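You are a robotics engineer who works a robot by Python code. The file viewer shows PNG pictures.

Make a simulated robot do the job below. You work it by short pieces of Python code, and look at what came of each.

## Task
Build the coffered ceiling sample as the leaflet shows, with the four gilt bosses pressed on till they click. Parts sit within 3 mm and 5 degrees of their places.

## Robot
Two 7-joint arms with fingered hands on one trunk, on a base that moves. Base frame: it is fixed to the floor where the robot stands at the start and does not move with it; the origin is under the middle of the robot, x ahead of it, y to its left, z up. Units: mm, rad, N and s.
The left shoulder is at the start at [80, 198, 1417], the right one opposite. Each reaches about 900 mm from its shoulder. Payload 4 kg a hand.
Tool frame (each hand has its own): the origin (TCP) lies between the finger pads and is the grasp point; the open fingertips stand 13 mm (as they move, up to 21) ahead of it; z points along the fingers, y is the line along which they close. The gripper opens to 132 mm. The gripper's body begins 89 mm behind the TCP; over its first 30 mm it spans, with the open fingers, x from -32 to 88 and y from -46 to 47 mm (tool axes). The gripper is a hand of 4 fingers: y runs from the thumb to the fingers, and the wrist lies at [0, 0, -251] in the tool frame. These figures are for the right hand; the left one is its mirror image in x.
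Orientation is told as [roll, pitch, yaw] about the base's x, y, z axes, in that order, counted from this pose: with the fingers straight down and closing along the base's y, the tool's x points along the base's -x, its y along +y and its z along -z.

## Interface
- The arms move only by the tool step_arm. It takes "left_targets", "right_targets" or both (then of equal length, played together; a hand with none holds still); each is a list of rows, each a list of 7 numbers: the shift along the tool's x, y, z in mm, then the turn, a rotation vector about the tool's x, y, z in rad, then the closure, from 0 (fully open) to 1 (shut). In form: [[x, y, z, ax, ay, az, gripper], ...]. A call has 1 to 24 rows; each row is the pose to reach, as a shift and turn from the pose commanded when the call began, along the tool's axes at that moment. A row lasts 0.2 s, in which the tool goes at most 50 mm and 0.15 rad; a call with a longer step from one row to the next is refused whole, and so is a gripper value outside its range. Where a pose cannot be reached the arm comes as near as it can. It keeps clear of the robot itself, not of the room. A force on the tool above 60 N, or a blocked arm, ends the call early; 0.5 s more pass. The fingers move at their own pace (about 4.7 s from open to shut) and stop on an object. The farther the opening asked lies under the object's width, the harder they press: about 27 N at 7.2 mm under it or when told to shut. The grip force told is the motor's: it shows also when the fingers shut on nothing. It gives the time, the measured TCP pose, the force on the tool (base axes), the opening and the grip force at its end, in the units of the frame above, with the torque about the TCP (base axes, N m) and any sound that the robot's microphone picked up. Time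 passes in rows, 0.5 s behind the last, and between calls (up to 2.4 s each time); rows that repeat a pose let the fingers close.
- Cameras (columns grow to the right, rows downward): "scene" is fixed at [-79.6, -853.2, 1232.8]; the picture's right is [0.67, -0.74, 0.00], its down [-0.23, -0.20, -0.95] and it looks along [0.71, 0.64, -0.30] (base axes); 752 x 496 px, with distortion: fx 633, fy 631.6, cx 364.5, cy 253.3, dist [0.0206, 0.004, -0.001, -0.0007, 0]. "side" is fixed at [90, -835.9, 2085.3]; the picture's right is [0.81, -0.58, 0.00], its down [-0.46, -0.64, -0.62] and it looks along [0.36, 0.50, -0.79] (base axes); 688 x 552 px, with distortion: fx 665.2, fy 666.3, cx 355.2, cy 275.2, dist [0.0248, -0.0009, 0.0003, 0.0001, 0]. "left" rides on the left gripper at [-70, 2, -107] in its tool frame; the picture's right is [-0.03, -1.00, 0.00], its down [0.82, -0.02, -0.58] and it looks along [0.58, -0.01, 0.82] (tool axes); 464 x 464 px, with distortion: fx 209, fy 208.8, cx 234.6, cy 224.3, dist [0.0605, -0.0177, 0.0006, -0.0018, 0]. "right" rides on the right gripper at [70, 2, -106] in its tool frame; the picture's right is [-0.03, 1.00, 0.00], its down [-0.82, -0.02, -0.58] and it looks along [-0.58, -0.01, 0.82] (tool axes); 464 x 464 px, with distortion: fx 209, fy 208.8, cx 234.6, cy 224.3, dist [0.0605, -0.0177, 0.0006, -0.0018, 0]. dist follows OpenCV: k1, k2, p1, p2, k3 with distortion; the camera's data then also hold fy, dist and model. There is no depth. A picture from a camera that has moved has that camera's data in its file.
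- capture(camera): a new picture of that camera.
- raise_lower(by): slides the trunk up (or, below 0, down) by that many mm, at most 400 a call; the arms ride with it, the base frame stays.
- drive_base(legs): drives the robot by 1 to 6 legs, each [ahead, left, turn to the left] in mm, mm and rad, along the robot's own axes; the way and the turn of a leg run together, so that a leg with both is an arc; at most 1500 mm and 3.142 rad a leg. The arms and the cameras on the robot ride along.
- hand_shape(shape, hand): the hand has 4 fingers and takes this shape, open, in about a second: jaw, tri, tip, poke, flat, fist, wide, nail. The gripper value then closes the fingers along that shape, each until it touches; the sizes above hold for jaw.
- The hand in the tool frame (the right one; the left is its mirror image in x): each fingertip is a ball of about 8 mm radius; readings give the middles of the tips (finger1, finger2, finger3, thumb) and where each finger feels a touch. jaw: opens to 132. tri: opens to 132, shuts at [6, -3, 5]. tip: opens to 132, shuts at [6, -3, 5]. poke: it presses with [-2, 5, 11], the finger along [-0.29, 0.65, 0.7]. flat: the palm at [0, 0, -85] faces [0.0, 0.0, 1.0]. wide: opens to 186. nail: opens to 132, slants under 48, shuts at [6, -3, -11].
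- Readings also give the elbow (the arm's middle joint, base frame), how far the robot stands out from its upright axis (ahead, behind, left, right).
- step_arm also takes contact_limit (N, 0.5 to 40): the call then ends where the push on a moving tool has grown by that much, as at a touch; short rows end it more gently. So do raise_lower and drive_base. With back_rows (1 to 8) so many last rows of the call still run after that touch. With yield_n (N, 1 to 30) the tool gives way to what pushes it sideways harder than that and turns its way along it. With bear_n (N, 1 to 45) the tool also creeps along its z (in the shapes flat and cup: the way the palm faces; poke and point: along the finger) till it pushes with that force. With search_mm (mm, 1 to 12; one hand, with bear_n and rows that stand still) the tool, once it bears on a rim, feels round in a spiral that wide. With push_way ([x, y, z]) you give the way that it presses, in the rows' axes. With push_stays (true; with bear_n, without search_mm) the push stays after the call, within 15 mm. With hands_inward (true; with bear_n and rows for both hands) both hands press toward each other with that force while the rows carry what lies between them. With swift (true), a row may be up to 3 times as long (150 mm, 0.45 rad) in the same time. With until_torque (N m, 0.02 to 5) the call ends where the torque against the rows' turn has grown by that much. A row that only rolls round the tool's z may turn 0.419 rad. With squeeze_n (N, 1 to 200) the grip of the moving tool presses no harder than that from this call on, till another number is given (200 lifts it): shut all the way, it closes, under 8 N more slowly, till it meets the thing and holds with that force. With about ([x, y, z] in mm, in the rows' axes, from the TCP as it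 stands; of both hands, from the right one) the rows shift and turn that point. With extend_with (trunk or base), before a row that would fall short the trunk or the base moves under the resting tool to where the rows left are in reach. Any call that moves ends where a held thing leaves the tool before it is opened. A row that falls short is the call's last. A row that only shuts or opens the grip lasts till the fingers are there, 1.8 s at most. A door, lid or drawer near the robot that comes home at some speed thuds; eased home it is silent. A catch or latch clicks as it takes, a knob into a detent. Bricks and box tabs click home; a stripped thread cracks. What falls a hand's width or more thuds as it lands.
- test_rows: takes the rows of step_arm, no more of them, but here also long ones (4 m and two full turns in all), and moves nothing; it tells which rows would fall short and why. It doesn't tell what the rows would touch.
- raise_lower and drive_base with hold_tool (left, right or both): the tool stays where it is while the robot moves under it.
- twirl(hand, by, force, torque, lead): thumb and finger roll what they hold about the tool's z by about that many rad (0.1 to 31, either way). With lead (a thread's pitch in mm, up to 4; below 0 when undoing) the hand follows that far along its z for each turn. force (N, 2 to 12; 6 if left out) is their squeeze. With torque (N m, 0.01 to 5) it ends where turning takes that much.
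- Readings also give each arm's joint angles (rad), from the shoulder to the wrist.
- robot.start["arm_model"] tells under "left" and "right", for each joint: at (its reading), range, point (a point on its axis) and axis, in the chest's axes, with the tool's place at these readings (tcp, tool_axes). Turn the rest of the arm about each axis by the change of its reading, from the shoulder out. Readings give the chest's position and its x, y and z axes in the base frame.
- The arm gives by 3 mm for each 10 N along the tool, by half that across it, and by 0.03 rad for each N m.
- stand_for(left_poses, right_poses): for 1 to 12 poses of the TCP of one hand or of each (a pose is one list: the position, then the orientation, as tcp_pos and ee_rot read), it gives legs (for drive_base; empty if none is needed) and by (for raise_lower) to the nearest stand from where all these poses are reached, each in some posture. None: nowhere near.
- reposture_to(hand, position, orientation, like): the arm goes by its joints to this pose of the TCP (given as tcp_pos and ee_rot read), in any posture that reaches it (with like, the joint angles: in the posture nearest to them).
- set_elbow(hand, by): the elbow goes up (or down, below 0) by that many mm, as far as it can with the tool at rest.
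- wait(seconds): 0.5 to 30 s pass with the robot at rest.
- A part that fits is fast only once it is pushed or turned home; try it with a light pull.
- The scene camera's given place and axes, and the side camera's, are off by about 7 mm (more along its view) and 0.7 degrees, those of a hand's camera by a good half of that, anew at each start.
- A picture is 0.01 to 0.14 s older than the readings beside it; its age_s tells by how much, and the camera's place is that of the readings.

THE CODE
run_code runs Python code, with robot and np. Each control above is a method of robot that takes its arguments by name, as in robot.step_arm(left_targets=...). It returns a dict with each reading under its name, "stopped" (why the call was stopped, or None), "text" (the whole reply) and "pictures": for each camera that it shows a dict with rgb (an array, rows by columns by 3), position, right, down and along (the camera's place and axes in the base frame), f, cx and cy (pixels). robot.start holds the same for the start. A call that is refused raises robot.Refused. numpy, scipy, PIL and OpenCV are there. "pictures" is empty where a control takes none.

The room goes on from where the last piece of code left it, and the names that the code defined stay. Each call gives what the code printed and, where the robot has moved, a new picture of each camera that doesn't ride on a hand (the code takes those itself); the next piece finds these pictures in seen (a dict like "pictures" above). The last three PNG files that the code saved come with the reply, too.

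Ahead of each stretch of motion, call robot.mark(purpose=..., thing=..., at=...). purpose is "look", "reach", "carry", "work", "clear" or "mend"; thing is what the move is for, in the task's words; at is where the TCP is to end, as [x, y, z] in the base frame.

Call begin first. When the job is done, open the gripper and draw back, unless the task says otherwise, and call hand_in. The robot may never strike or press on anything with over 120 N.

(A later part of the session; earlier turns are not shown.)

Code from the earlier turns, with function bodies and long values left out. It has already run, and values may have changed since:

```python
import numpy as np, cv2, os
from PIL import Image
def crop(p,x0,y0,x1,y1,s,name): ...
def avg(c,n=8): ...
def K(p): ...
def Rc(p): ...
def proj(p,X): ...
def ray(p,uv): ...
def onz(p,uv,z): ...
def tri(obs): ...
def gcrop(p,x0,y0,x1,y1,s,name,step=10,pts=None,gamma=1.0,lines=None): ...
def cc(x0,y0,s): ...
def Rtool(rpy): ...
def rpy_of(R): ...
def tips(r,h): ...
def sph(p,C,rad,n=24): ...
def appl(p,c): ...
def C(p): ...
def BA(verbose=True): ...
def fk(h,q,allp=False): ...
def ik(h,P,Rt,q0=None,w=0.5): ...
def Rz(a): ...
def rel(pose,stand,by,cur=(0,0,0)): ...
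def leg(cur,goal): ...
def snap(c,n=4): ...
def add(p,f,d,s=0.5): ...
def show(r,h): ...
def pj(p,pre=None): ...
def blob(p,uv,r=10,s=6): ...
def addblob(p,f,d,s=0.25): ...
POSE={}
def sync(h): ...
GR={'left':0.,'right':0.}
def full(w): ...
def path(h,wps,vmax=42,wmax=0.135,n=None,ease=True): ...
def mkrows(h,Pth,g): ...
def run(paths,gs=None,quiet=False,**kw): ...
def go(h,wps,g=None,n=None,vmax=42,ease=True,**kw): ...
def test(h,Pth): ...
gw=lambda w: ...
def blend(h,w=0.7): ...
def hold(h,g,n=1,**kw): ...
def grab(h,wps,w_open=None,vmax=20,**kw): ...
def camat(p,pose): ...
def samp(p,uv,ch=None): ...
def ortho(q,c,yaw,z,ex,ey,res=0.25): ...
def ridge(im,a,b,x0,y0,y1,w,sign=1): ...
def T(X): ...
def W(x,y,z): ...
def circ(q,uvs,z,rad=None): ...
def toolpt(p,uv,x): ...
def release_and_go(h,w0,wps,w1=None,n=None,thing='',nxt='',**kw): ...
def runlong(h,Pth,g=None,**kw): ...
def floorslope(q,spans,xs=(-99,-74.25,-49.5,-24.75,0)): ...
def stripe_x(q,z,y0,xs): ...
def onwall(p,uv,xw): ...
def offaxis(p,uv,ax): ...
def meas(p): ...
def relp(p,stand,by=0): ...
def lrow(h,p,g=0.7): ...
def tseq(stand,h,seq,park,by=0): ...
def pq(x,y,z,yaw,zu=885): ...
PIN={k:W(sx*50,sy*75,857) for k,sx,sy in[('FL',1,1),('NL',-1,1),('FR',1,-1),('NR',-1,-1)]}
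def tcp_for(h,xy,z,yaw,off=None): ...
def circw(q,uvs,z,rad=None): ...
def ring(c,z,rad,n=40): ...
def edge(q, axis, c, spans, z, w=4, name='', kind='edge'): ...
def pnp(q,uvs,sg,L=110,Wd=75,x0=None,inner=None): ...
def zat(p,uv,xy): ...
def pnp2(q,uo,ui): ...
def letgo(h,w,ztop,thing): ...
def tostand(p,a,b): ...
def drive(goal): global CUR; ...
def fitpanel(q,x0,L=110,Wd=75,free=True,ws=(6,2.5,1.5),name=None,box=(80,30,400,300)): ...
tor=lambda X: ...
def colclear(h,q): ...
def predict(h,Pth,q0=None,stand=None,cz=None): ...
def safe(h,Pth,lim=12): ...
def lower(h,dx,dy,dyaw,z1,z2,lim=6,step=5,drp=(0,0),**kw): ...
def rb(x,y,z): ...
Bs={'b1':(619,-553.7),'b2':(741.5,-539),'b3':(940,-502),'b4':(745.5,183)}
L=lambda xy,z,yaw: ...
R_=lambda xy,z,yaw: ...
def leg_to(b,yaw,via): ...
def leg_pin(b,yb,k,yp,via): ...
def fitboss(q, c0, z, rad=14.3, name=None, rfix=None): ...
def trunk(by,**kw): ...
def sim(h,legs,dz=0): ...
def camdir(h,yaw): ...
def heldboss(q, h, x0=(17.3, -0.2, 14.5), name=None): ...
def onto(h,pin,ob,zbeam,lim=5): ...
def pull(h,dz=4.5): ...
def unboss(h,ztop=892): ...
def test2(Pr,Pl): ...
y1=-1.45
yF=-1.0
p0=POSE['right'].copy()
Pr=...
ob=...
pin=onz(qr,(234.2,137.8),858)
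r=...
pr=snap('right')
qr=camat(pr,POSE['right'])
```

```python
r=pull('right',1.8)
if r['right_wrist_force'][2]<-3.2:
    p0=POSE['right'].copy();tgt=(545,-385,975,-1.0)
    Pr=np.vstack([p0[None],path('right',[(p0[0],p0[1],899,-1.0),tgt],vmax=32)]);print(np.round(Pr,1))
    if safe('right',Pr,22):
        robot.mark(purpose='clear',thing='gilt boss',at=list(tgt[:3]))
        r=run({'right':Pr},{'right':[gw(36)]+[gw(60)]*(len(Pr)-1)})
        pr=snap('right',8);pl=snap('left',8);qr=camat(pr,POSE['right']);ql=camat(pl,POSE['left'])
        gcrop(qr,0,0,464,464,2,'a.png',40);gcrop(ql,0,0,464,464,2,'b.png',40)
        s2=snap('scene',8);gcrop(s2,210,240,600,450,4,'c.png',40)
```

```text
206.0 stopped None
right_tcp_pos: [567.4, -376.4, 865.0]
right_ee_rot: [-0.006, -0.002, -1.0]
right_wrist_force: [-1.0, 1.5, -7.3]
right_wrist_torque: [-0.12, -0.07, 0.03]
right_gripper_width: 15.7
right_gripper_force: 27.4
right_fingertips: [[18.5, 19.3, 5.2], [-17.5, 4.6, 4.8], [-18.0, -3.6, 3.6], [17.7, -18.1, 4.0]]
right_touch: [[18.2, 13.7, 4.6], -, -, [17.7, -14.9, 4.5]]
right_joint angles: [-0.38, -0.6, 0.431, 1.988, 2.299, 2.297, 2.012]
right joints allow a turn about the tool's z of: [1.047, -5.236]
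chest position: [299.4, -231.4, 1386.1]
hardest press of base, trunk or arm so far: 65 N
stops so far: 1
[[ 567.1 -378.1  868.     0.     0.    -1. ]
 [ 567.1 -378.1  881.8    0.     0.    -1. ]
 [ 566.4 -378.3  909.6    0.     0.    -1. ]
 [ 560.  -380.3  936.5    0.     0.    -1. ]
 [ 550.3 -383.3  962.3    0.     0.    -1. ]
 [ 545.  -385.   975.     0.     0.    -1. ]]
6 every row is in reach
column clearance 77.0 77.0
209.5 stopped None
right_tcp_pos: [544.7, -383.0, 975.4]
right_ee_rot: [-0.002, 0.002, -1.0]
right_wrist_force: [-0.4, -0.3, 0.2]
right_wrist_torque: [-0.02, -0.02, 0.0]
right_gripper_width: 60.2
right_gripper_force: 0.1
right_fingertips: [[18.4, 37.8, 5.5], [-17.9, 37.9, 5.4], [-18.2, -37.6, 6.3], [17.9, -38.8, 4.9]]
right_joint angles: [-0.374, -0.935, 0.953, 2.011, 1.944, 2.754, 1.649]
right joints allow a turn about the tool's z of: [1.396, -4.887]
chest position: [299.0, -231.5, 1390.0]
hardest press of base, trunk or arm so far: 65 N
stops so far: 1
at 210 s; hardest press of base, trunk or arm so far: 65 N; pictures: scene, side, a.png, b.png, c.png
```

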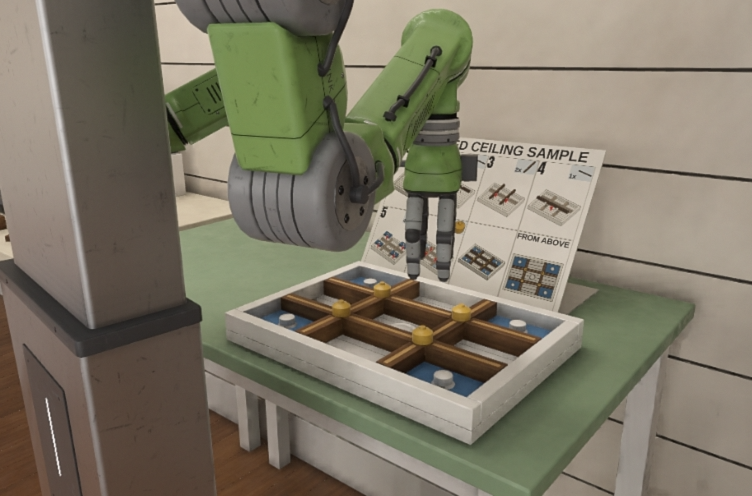

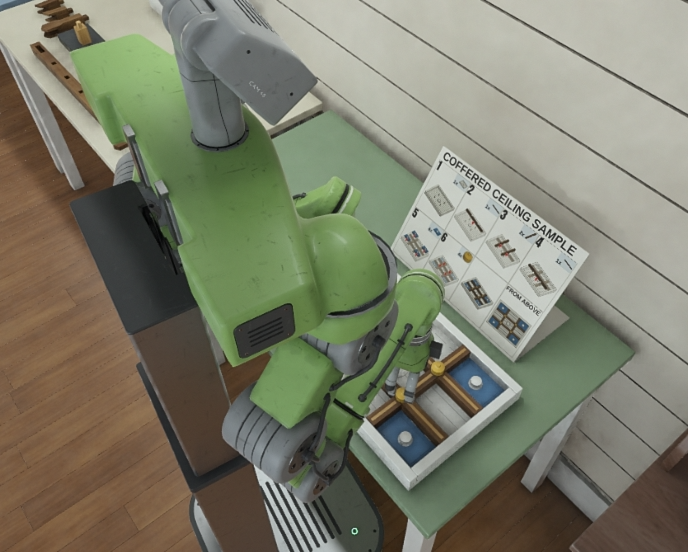

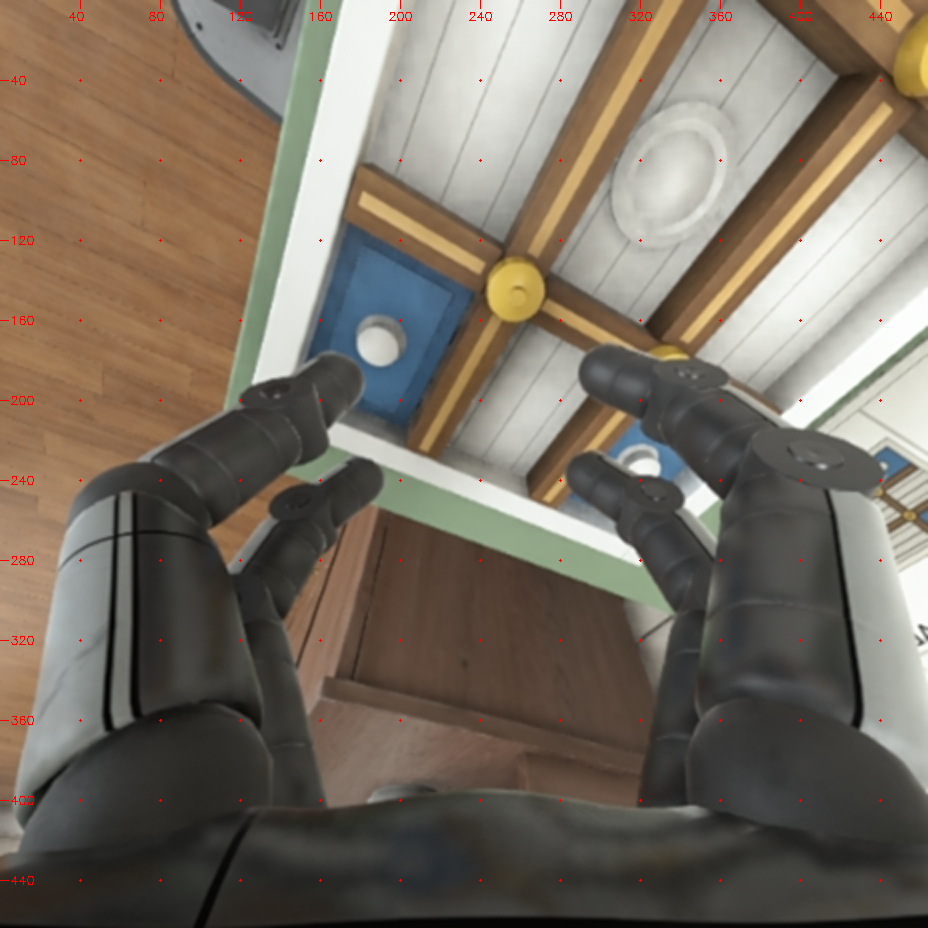

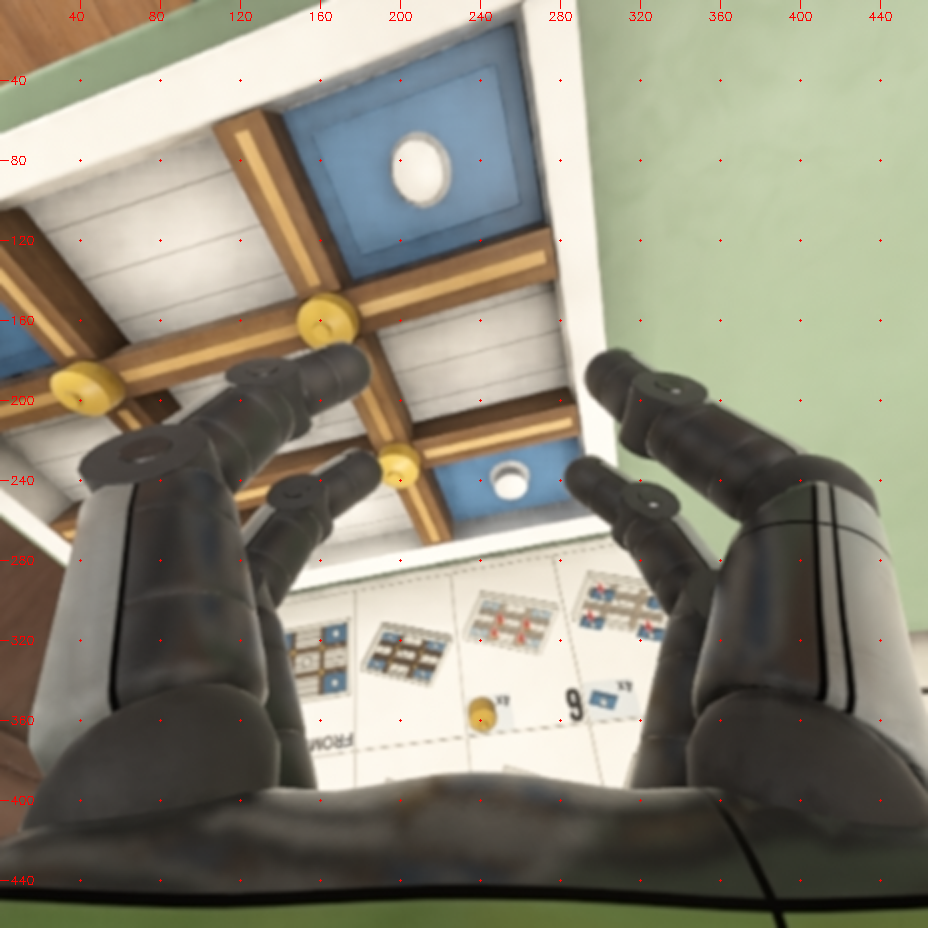

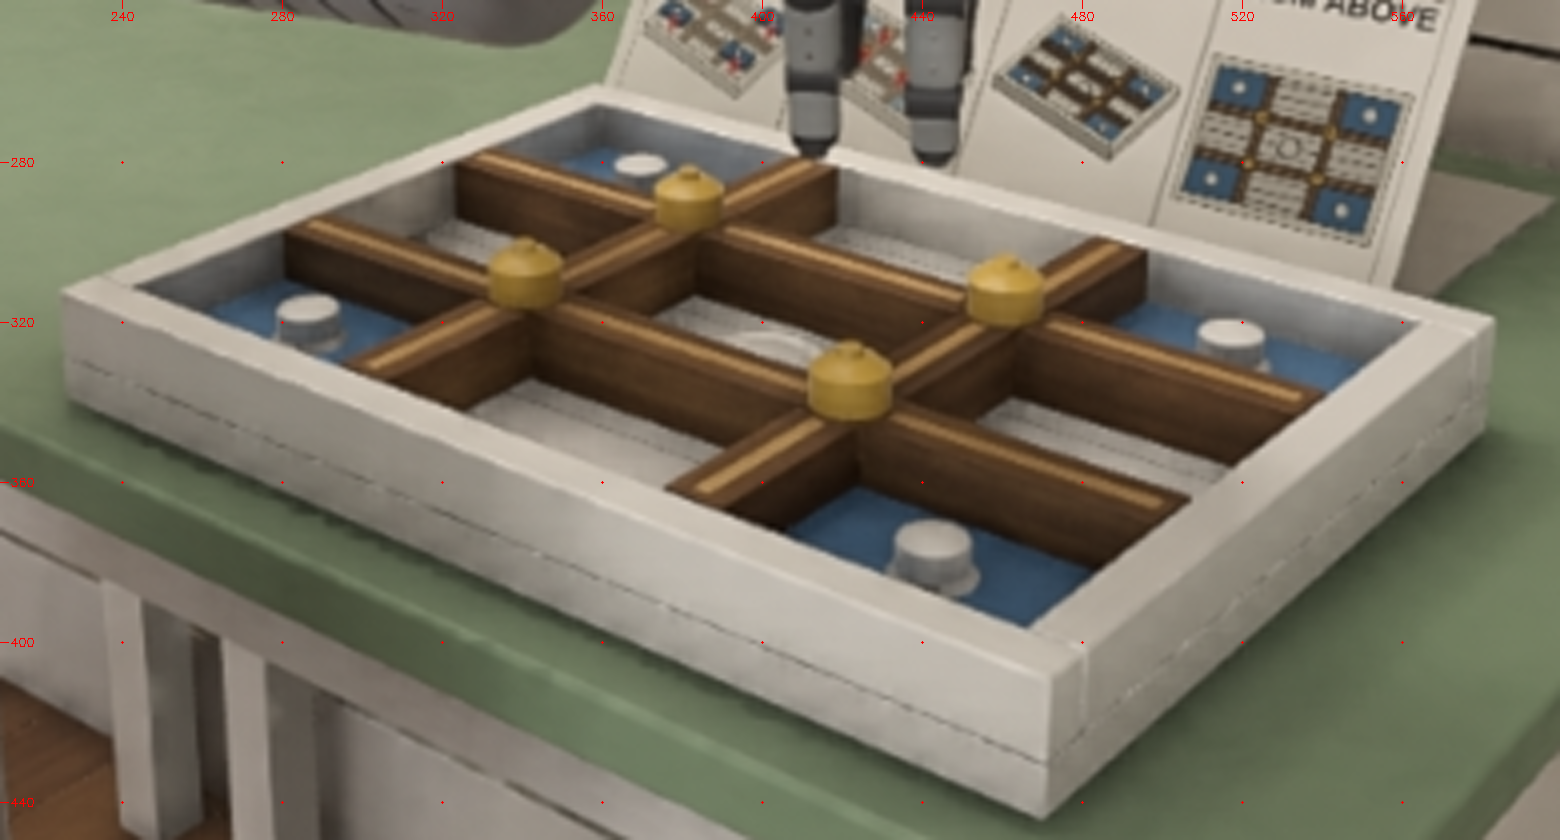

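```python
sc=C(s2);f4=cc(210,240,4)
def chk(nm,XY,xy):
    d_=ray(sc,f4(*XY));o=sc['position'];w_=W(*xy,0)[:2];t=(w_-o[:2])@d_[:2]/(d_[:2]@d_[:2]);X=o+t*d_
    print(nm,'z %.1f sideways %.1f'%(X[2],np.linalg.norm(X[:2]-w_)))
for nm,XY,xy in [('knob FL',(640,165),(100.5,143)),('knob NL',(307,307),(-100.5,143)),('knob FR',(1230,331),(100.5,-143)),('knob NR',(934,538),(-100.5,-143)),
 ('boss FL',(689,168),(50,75)),('boss NL',(527,240),(-50,75)),('boss FR',(1008,257),(50,-75)),('boss NR',(853,344),(-50,-75)),
 ('rim FL',(597,84),(159,219)),('rim NL',(61,292),(-159,219)),('rim FR',(1495,319),(159,-219)),('rim NR',(1052,675),(-159,-219))]: chk(nm,XY,xy)
a=cv2.resize(S1['rgb'],None,fx=1.3,fy=1.3);b=cv2.resize(s2['rgb'],None,fx=1.3,fy=1.3)
Image.fromarray(np.vstack([a,b])).save('a.png')
d2=snap('side');Image.fromarray(np.hstack([D1['rgb'],d2['rgb']])).save('b.png')
```

```text
knob FL z 840.9 sideways 0.4
knob NL z 841.7 sideways 0.0
knob FR z 841.5 sideways 1.2
knob NR z 841.3 sideways 0.0
boss FL z 870.3 sideways 0.4
boss NL z 870.6 sideways 0.7
boss FR z 870.2 sideways 0.6
boss NR z 870.6 sideways 0.8
rim FL z 847.2 sideways 0.4
rim NL z 847.1 sideways 1.1
rim FR z 847.3 sideways 0.8
rim NR z 850.2 sideways 1.0
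at 210 s; hardest press of base, trunk or arm so far: 65 N; pictures: a.png, b.png
```

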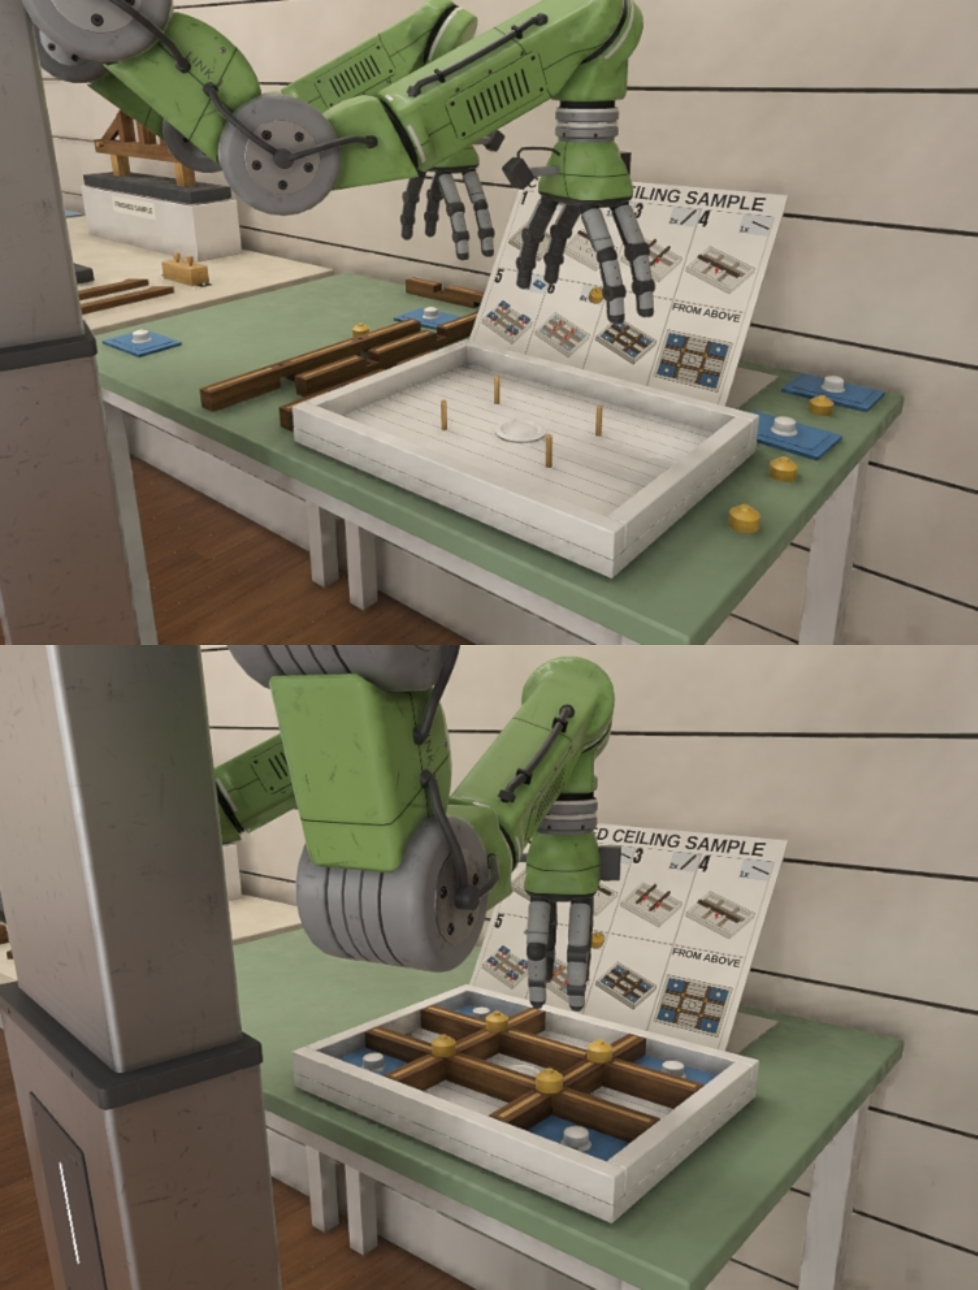

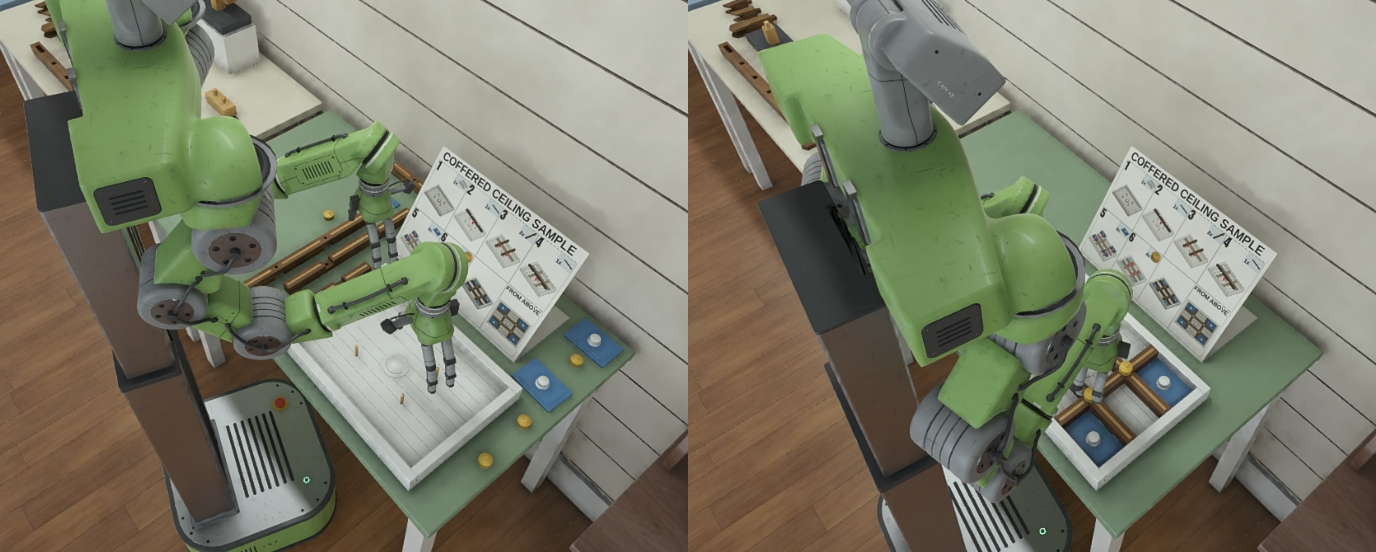

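Request:
hand_in()

```text
Handed in.
```

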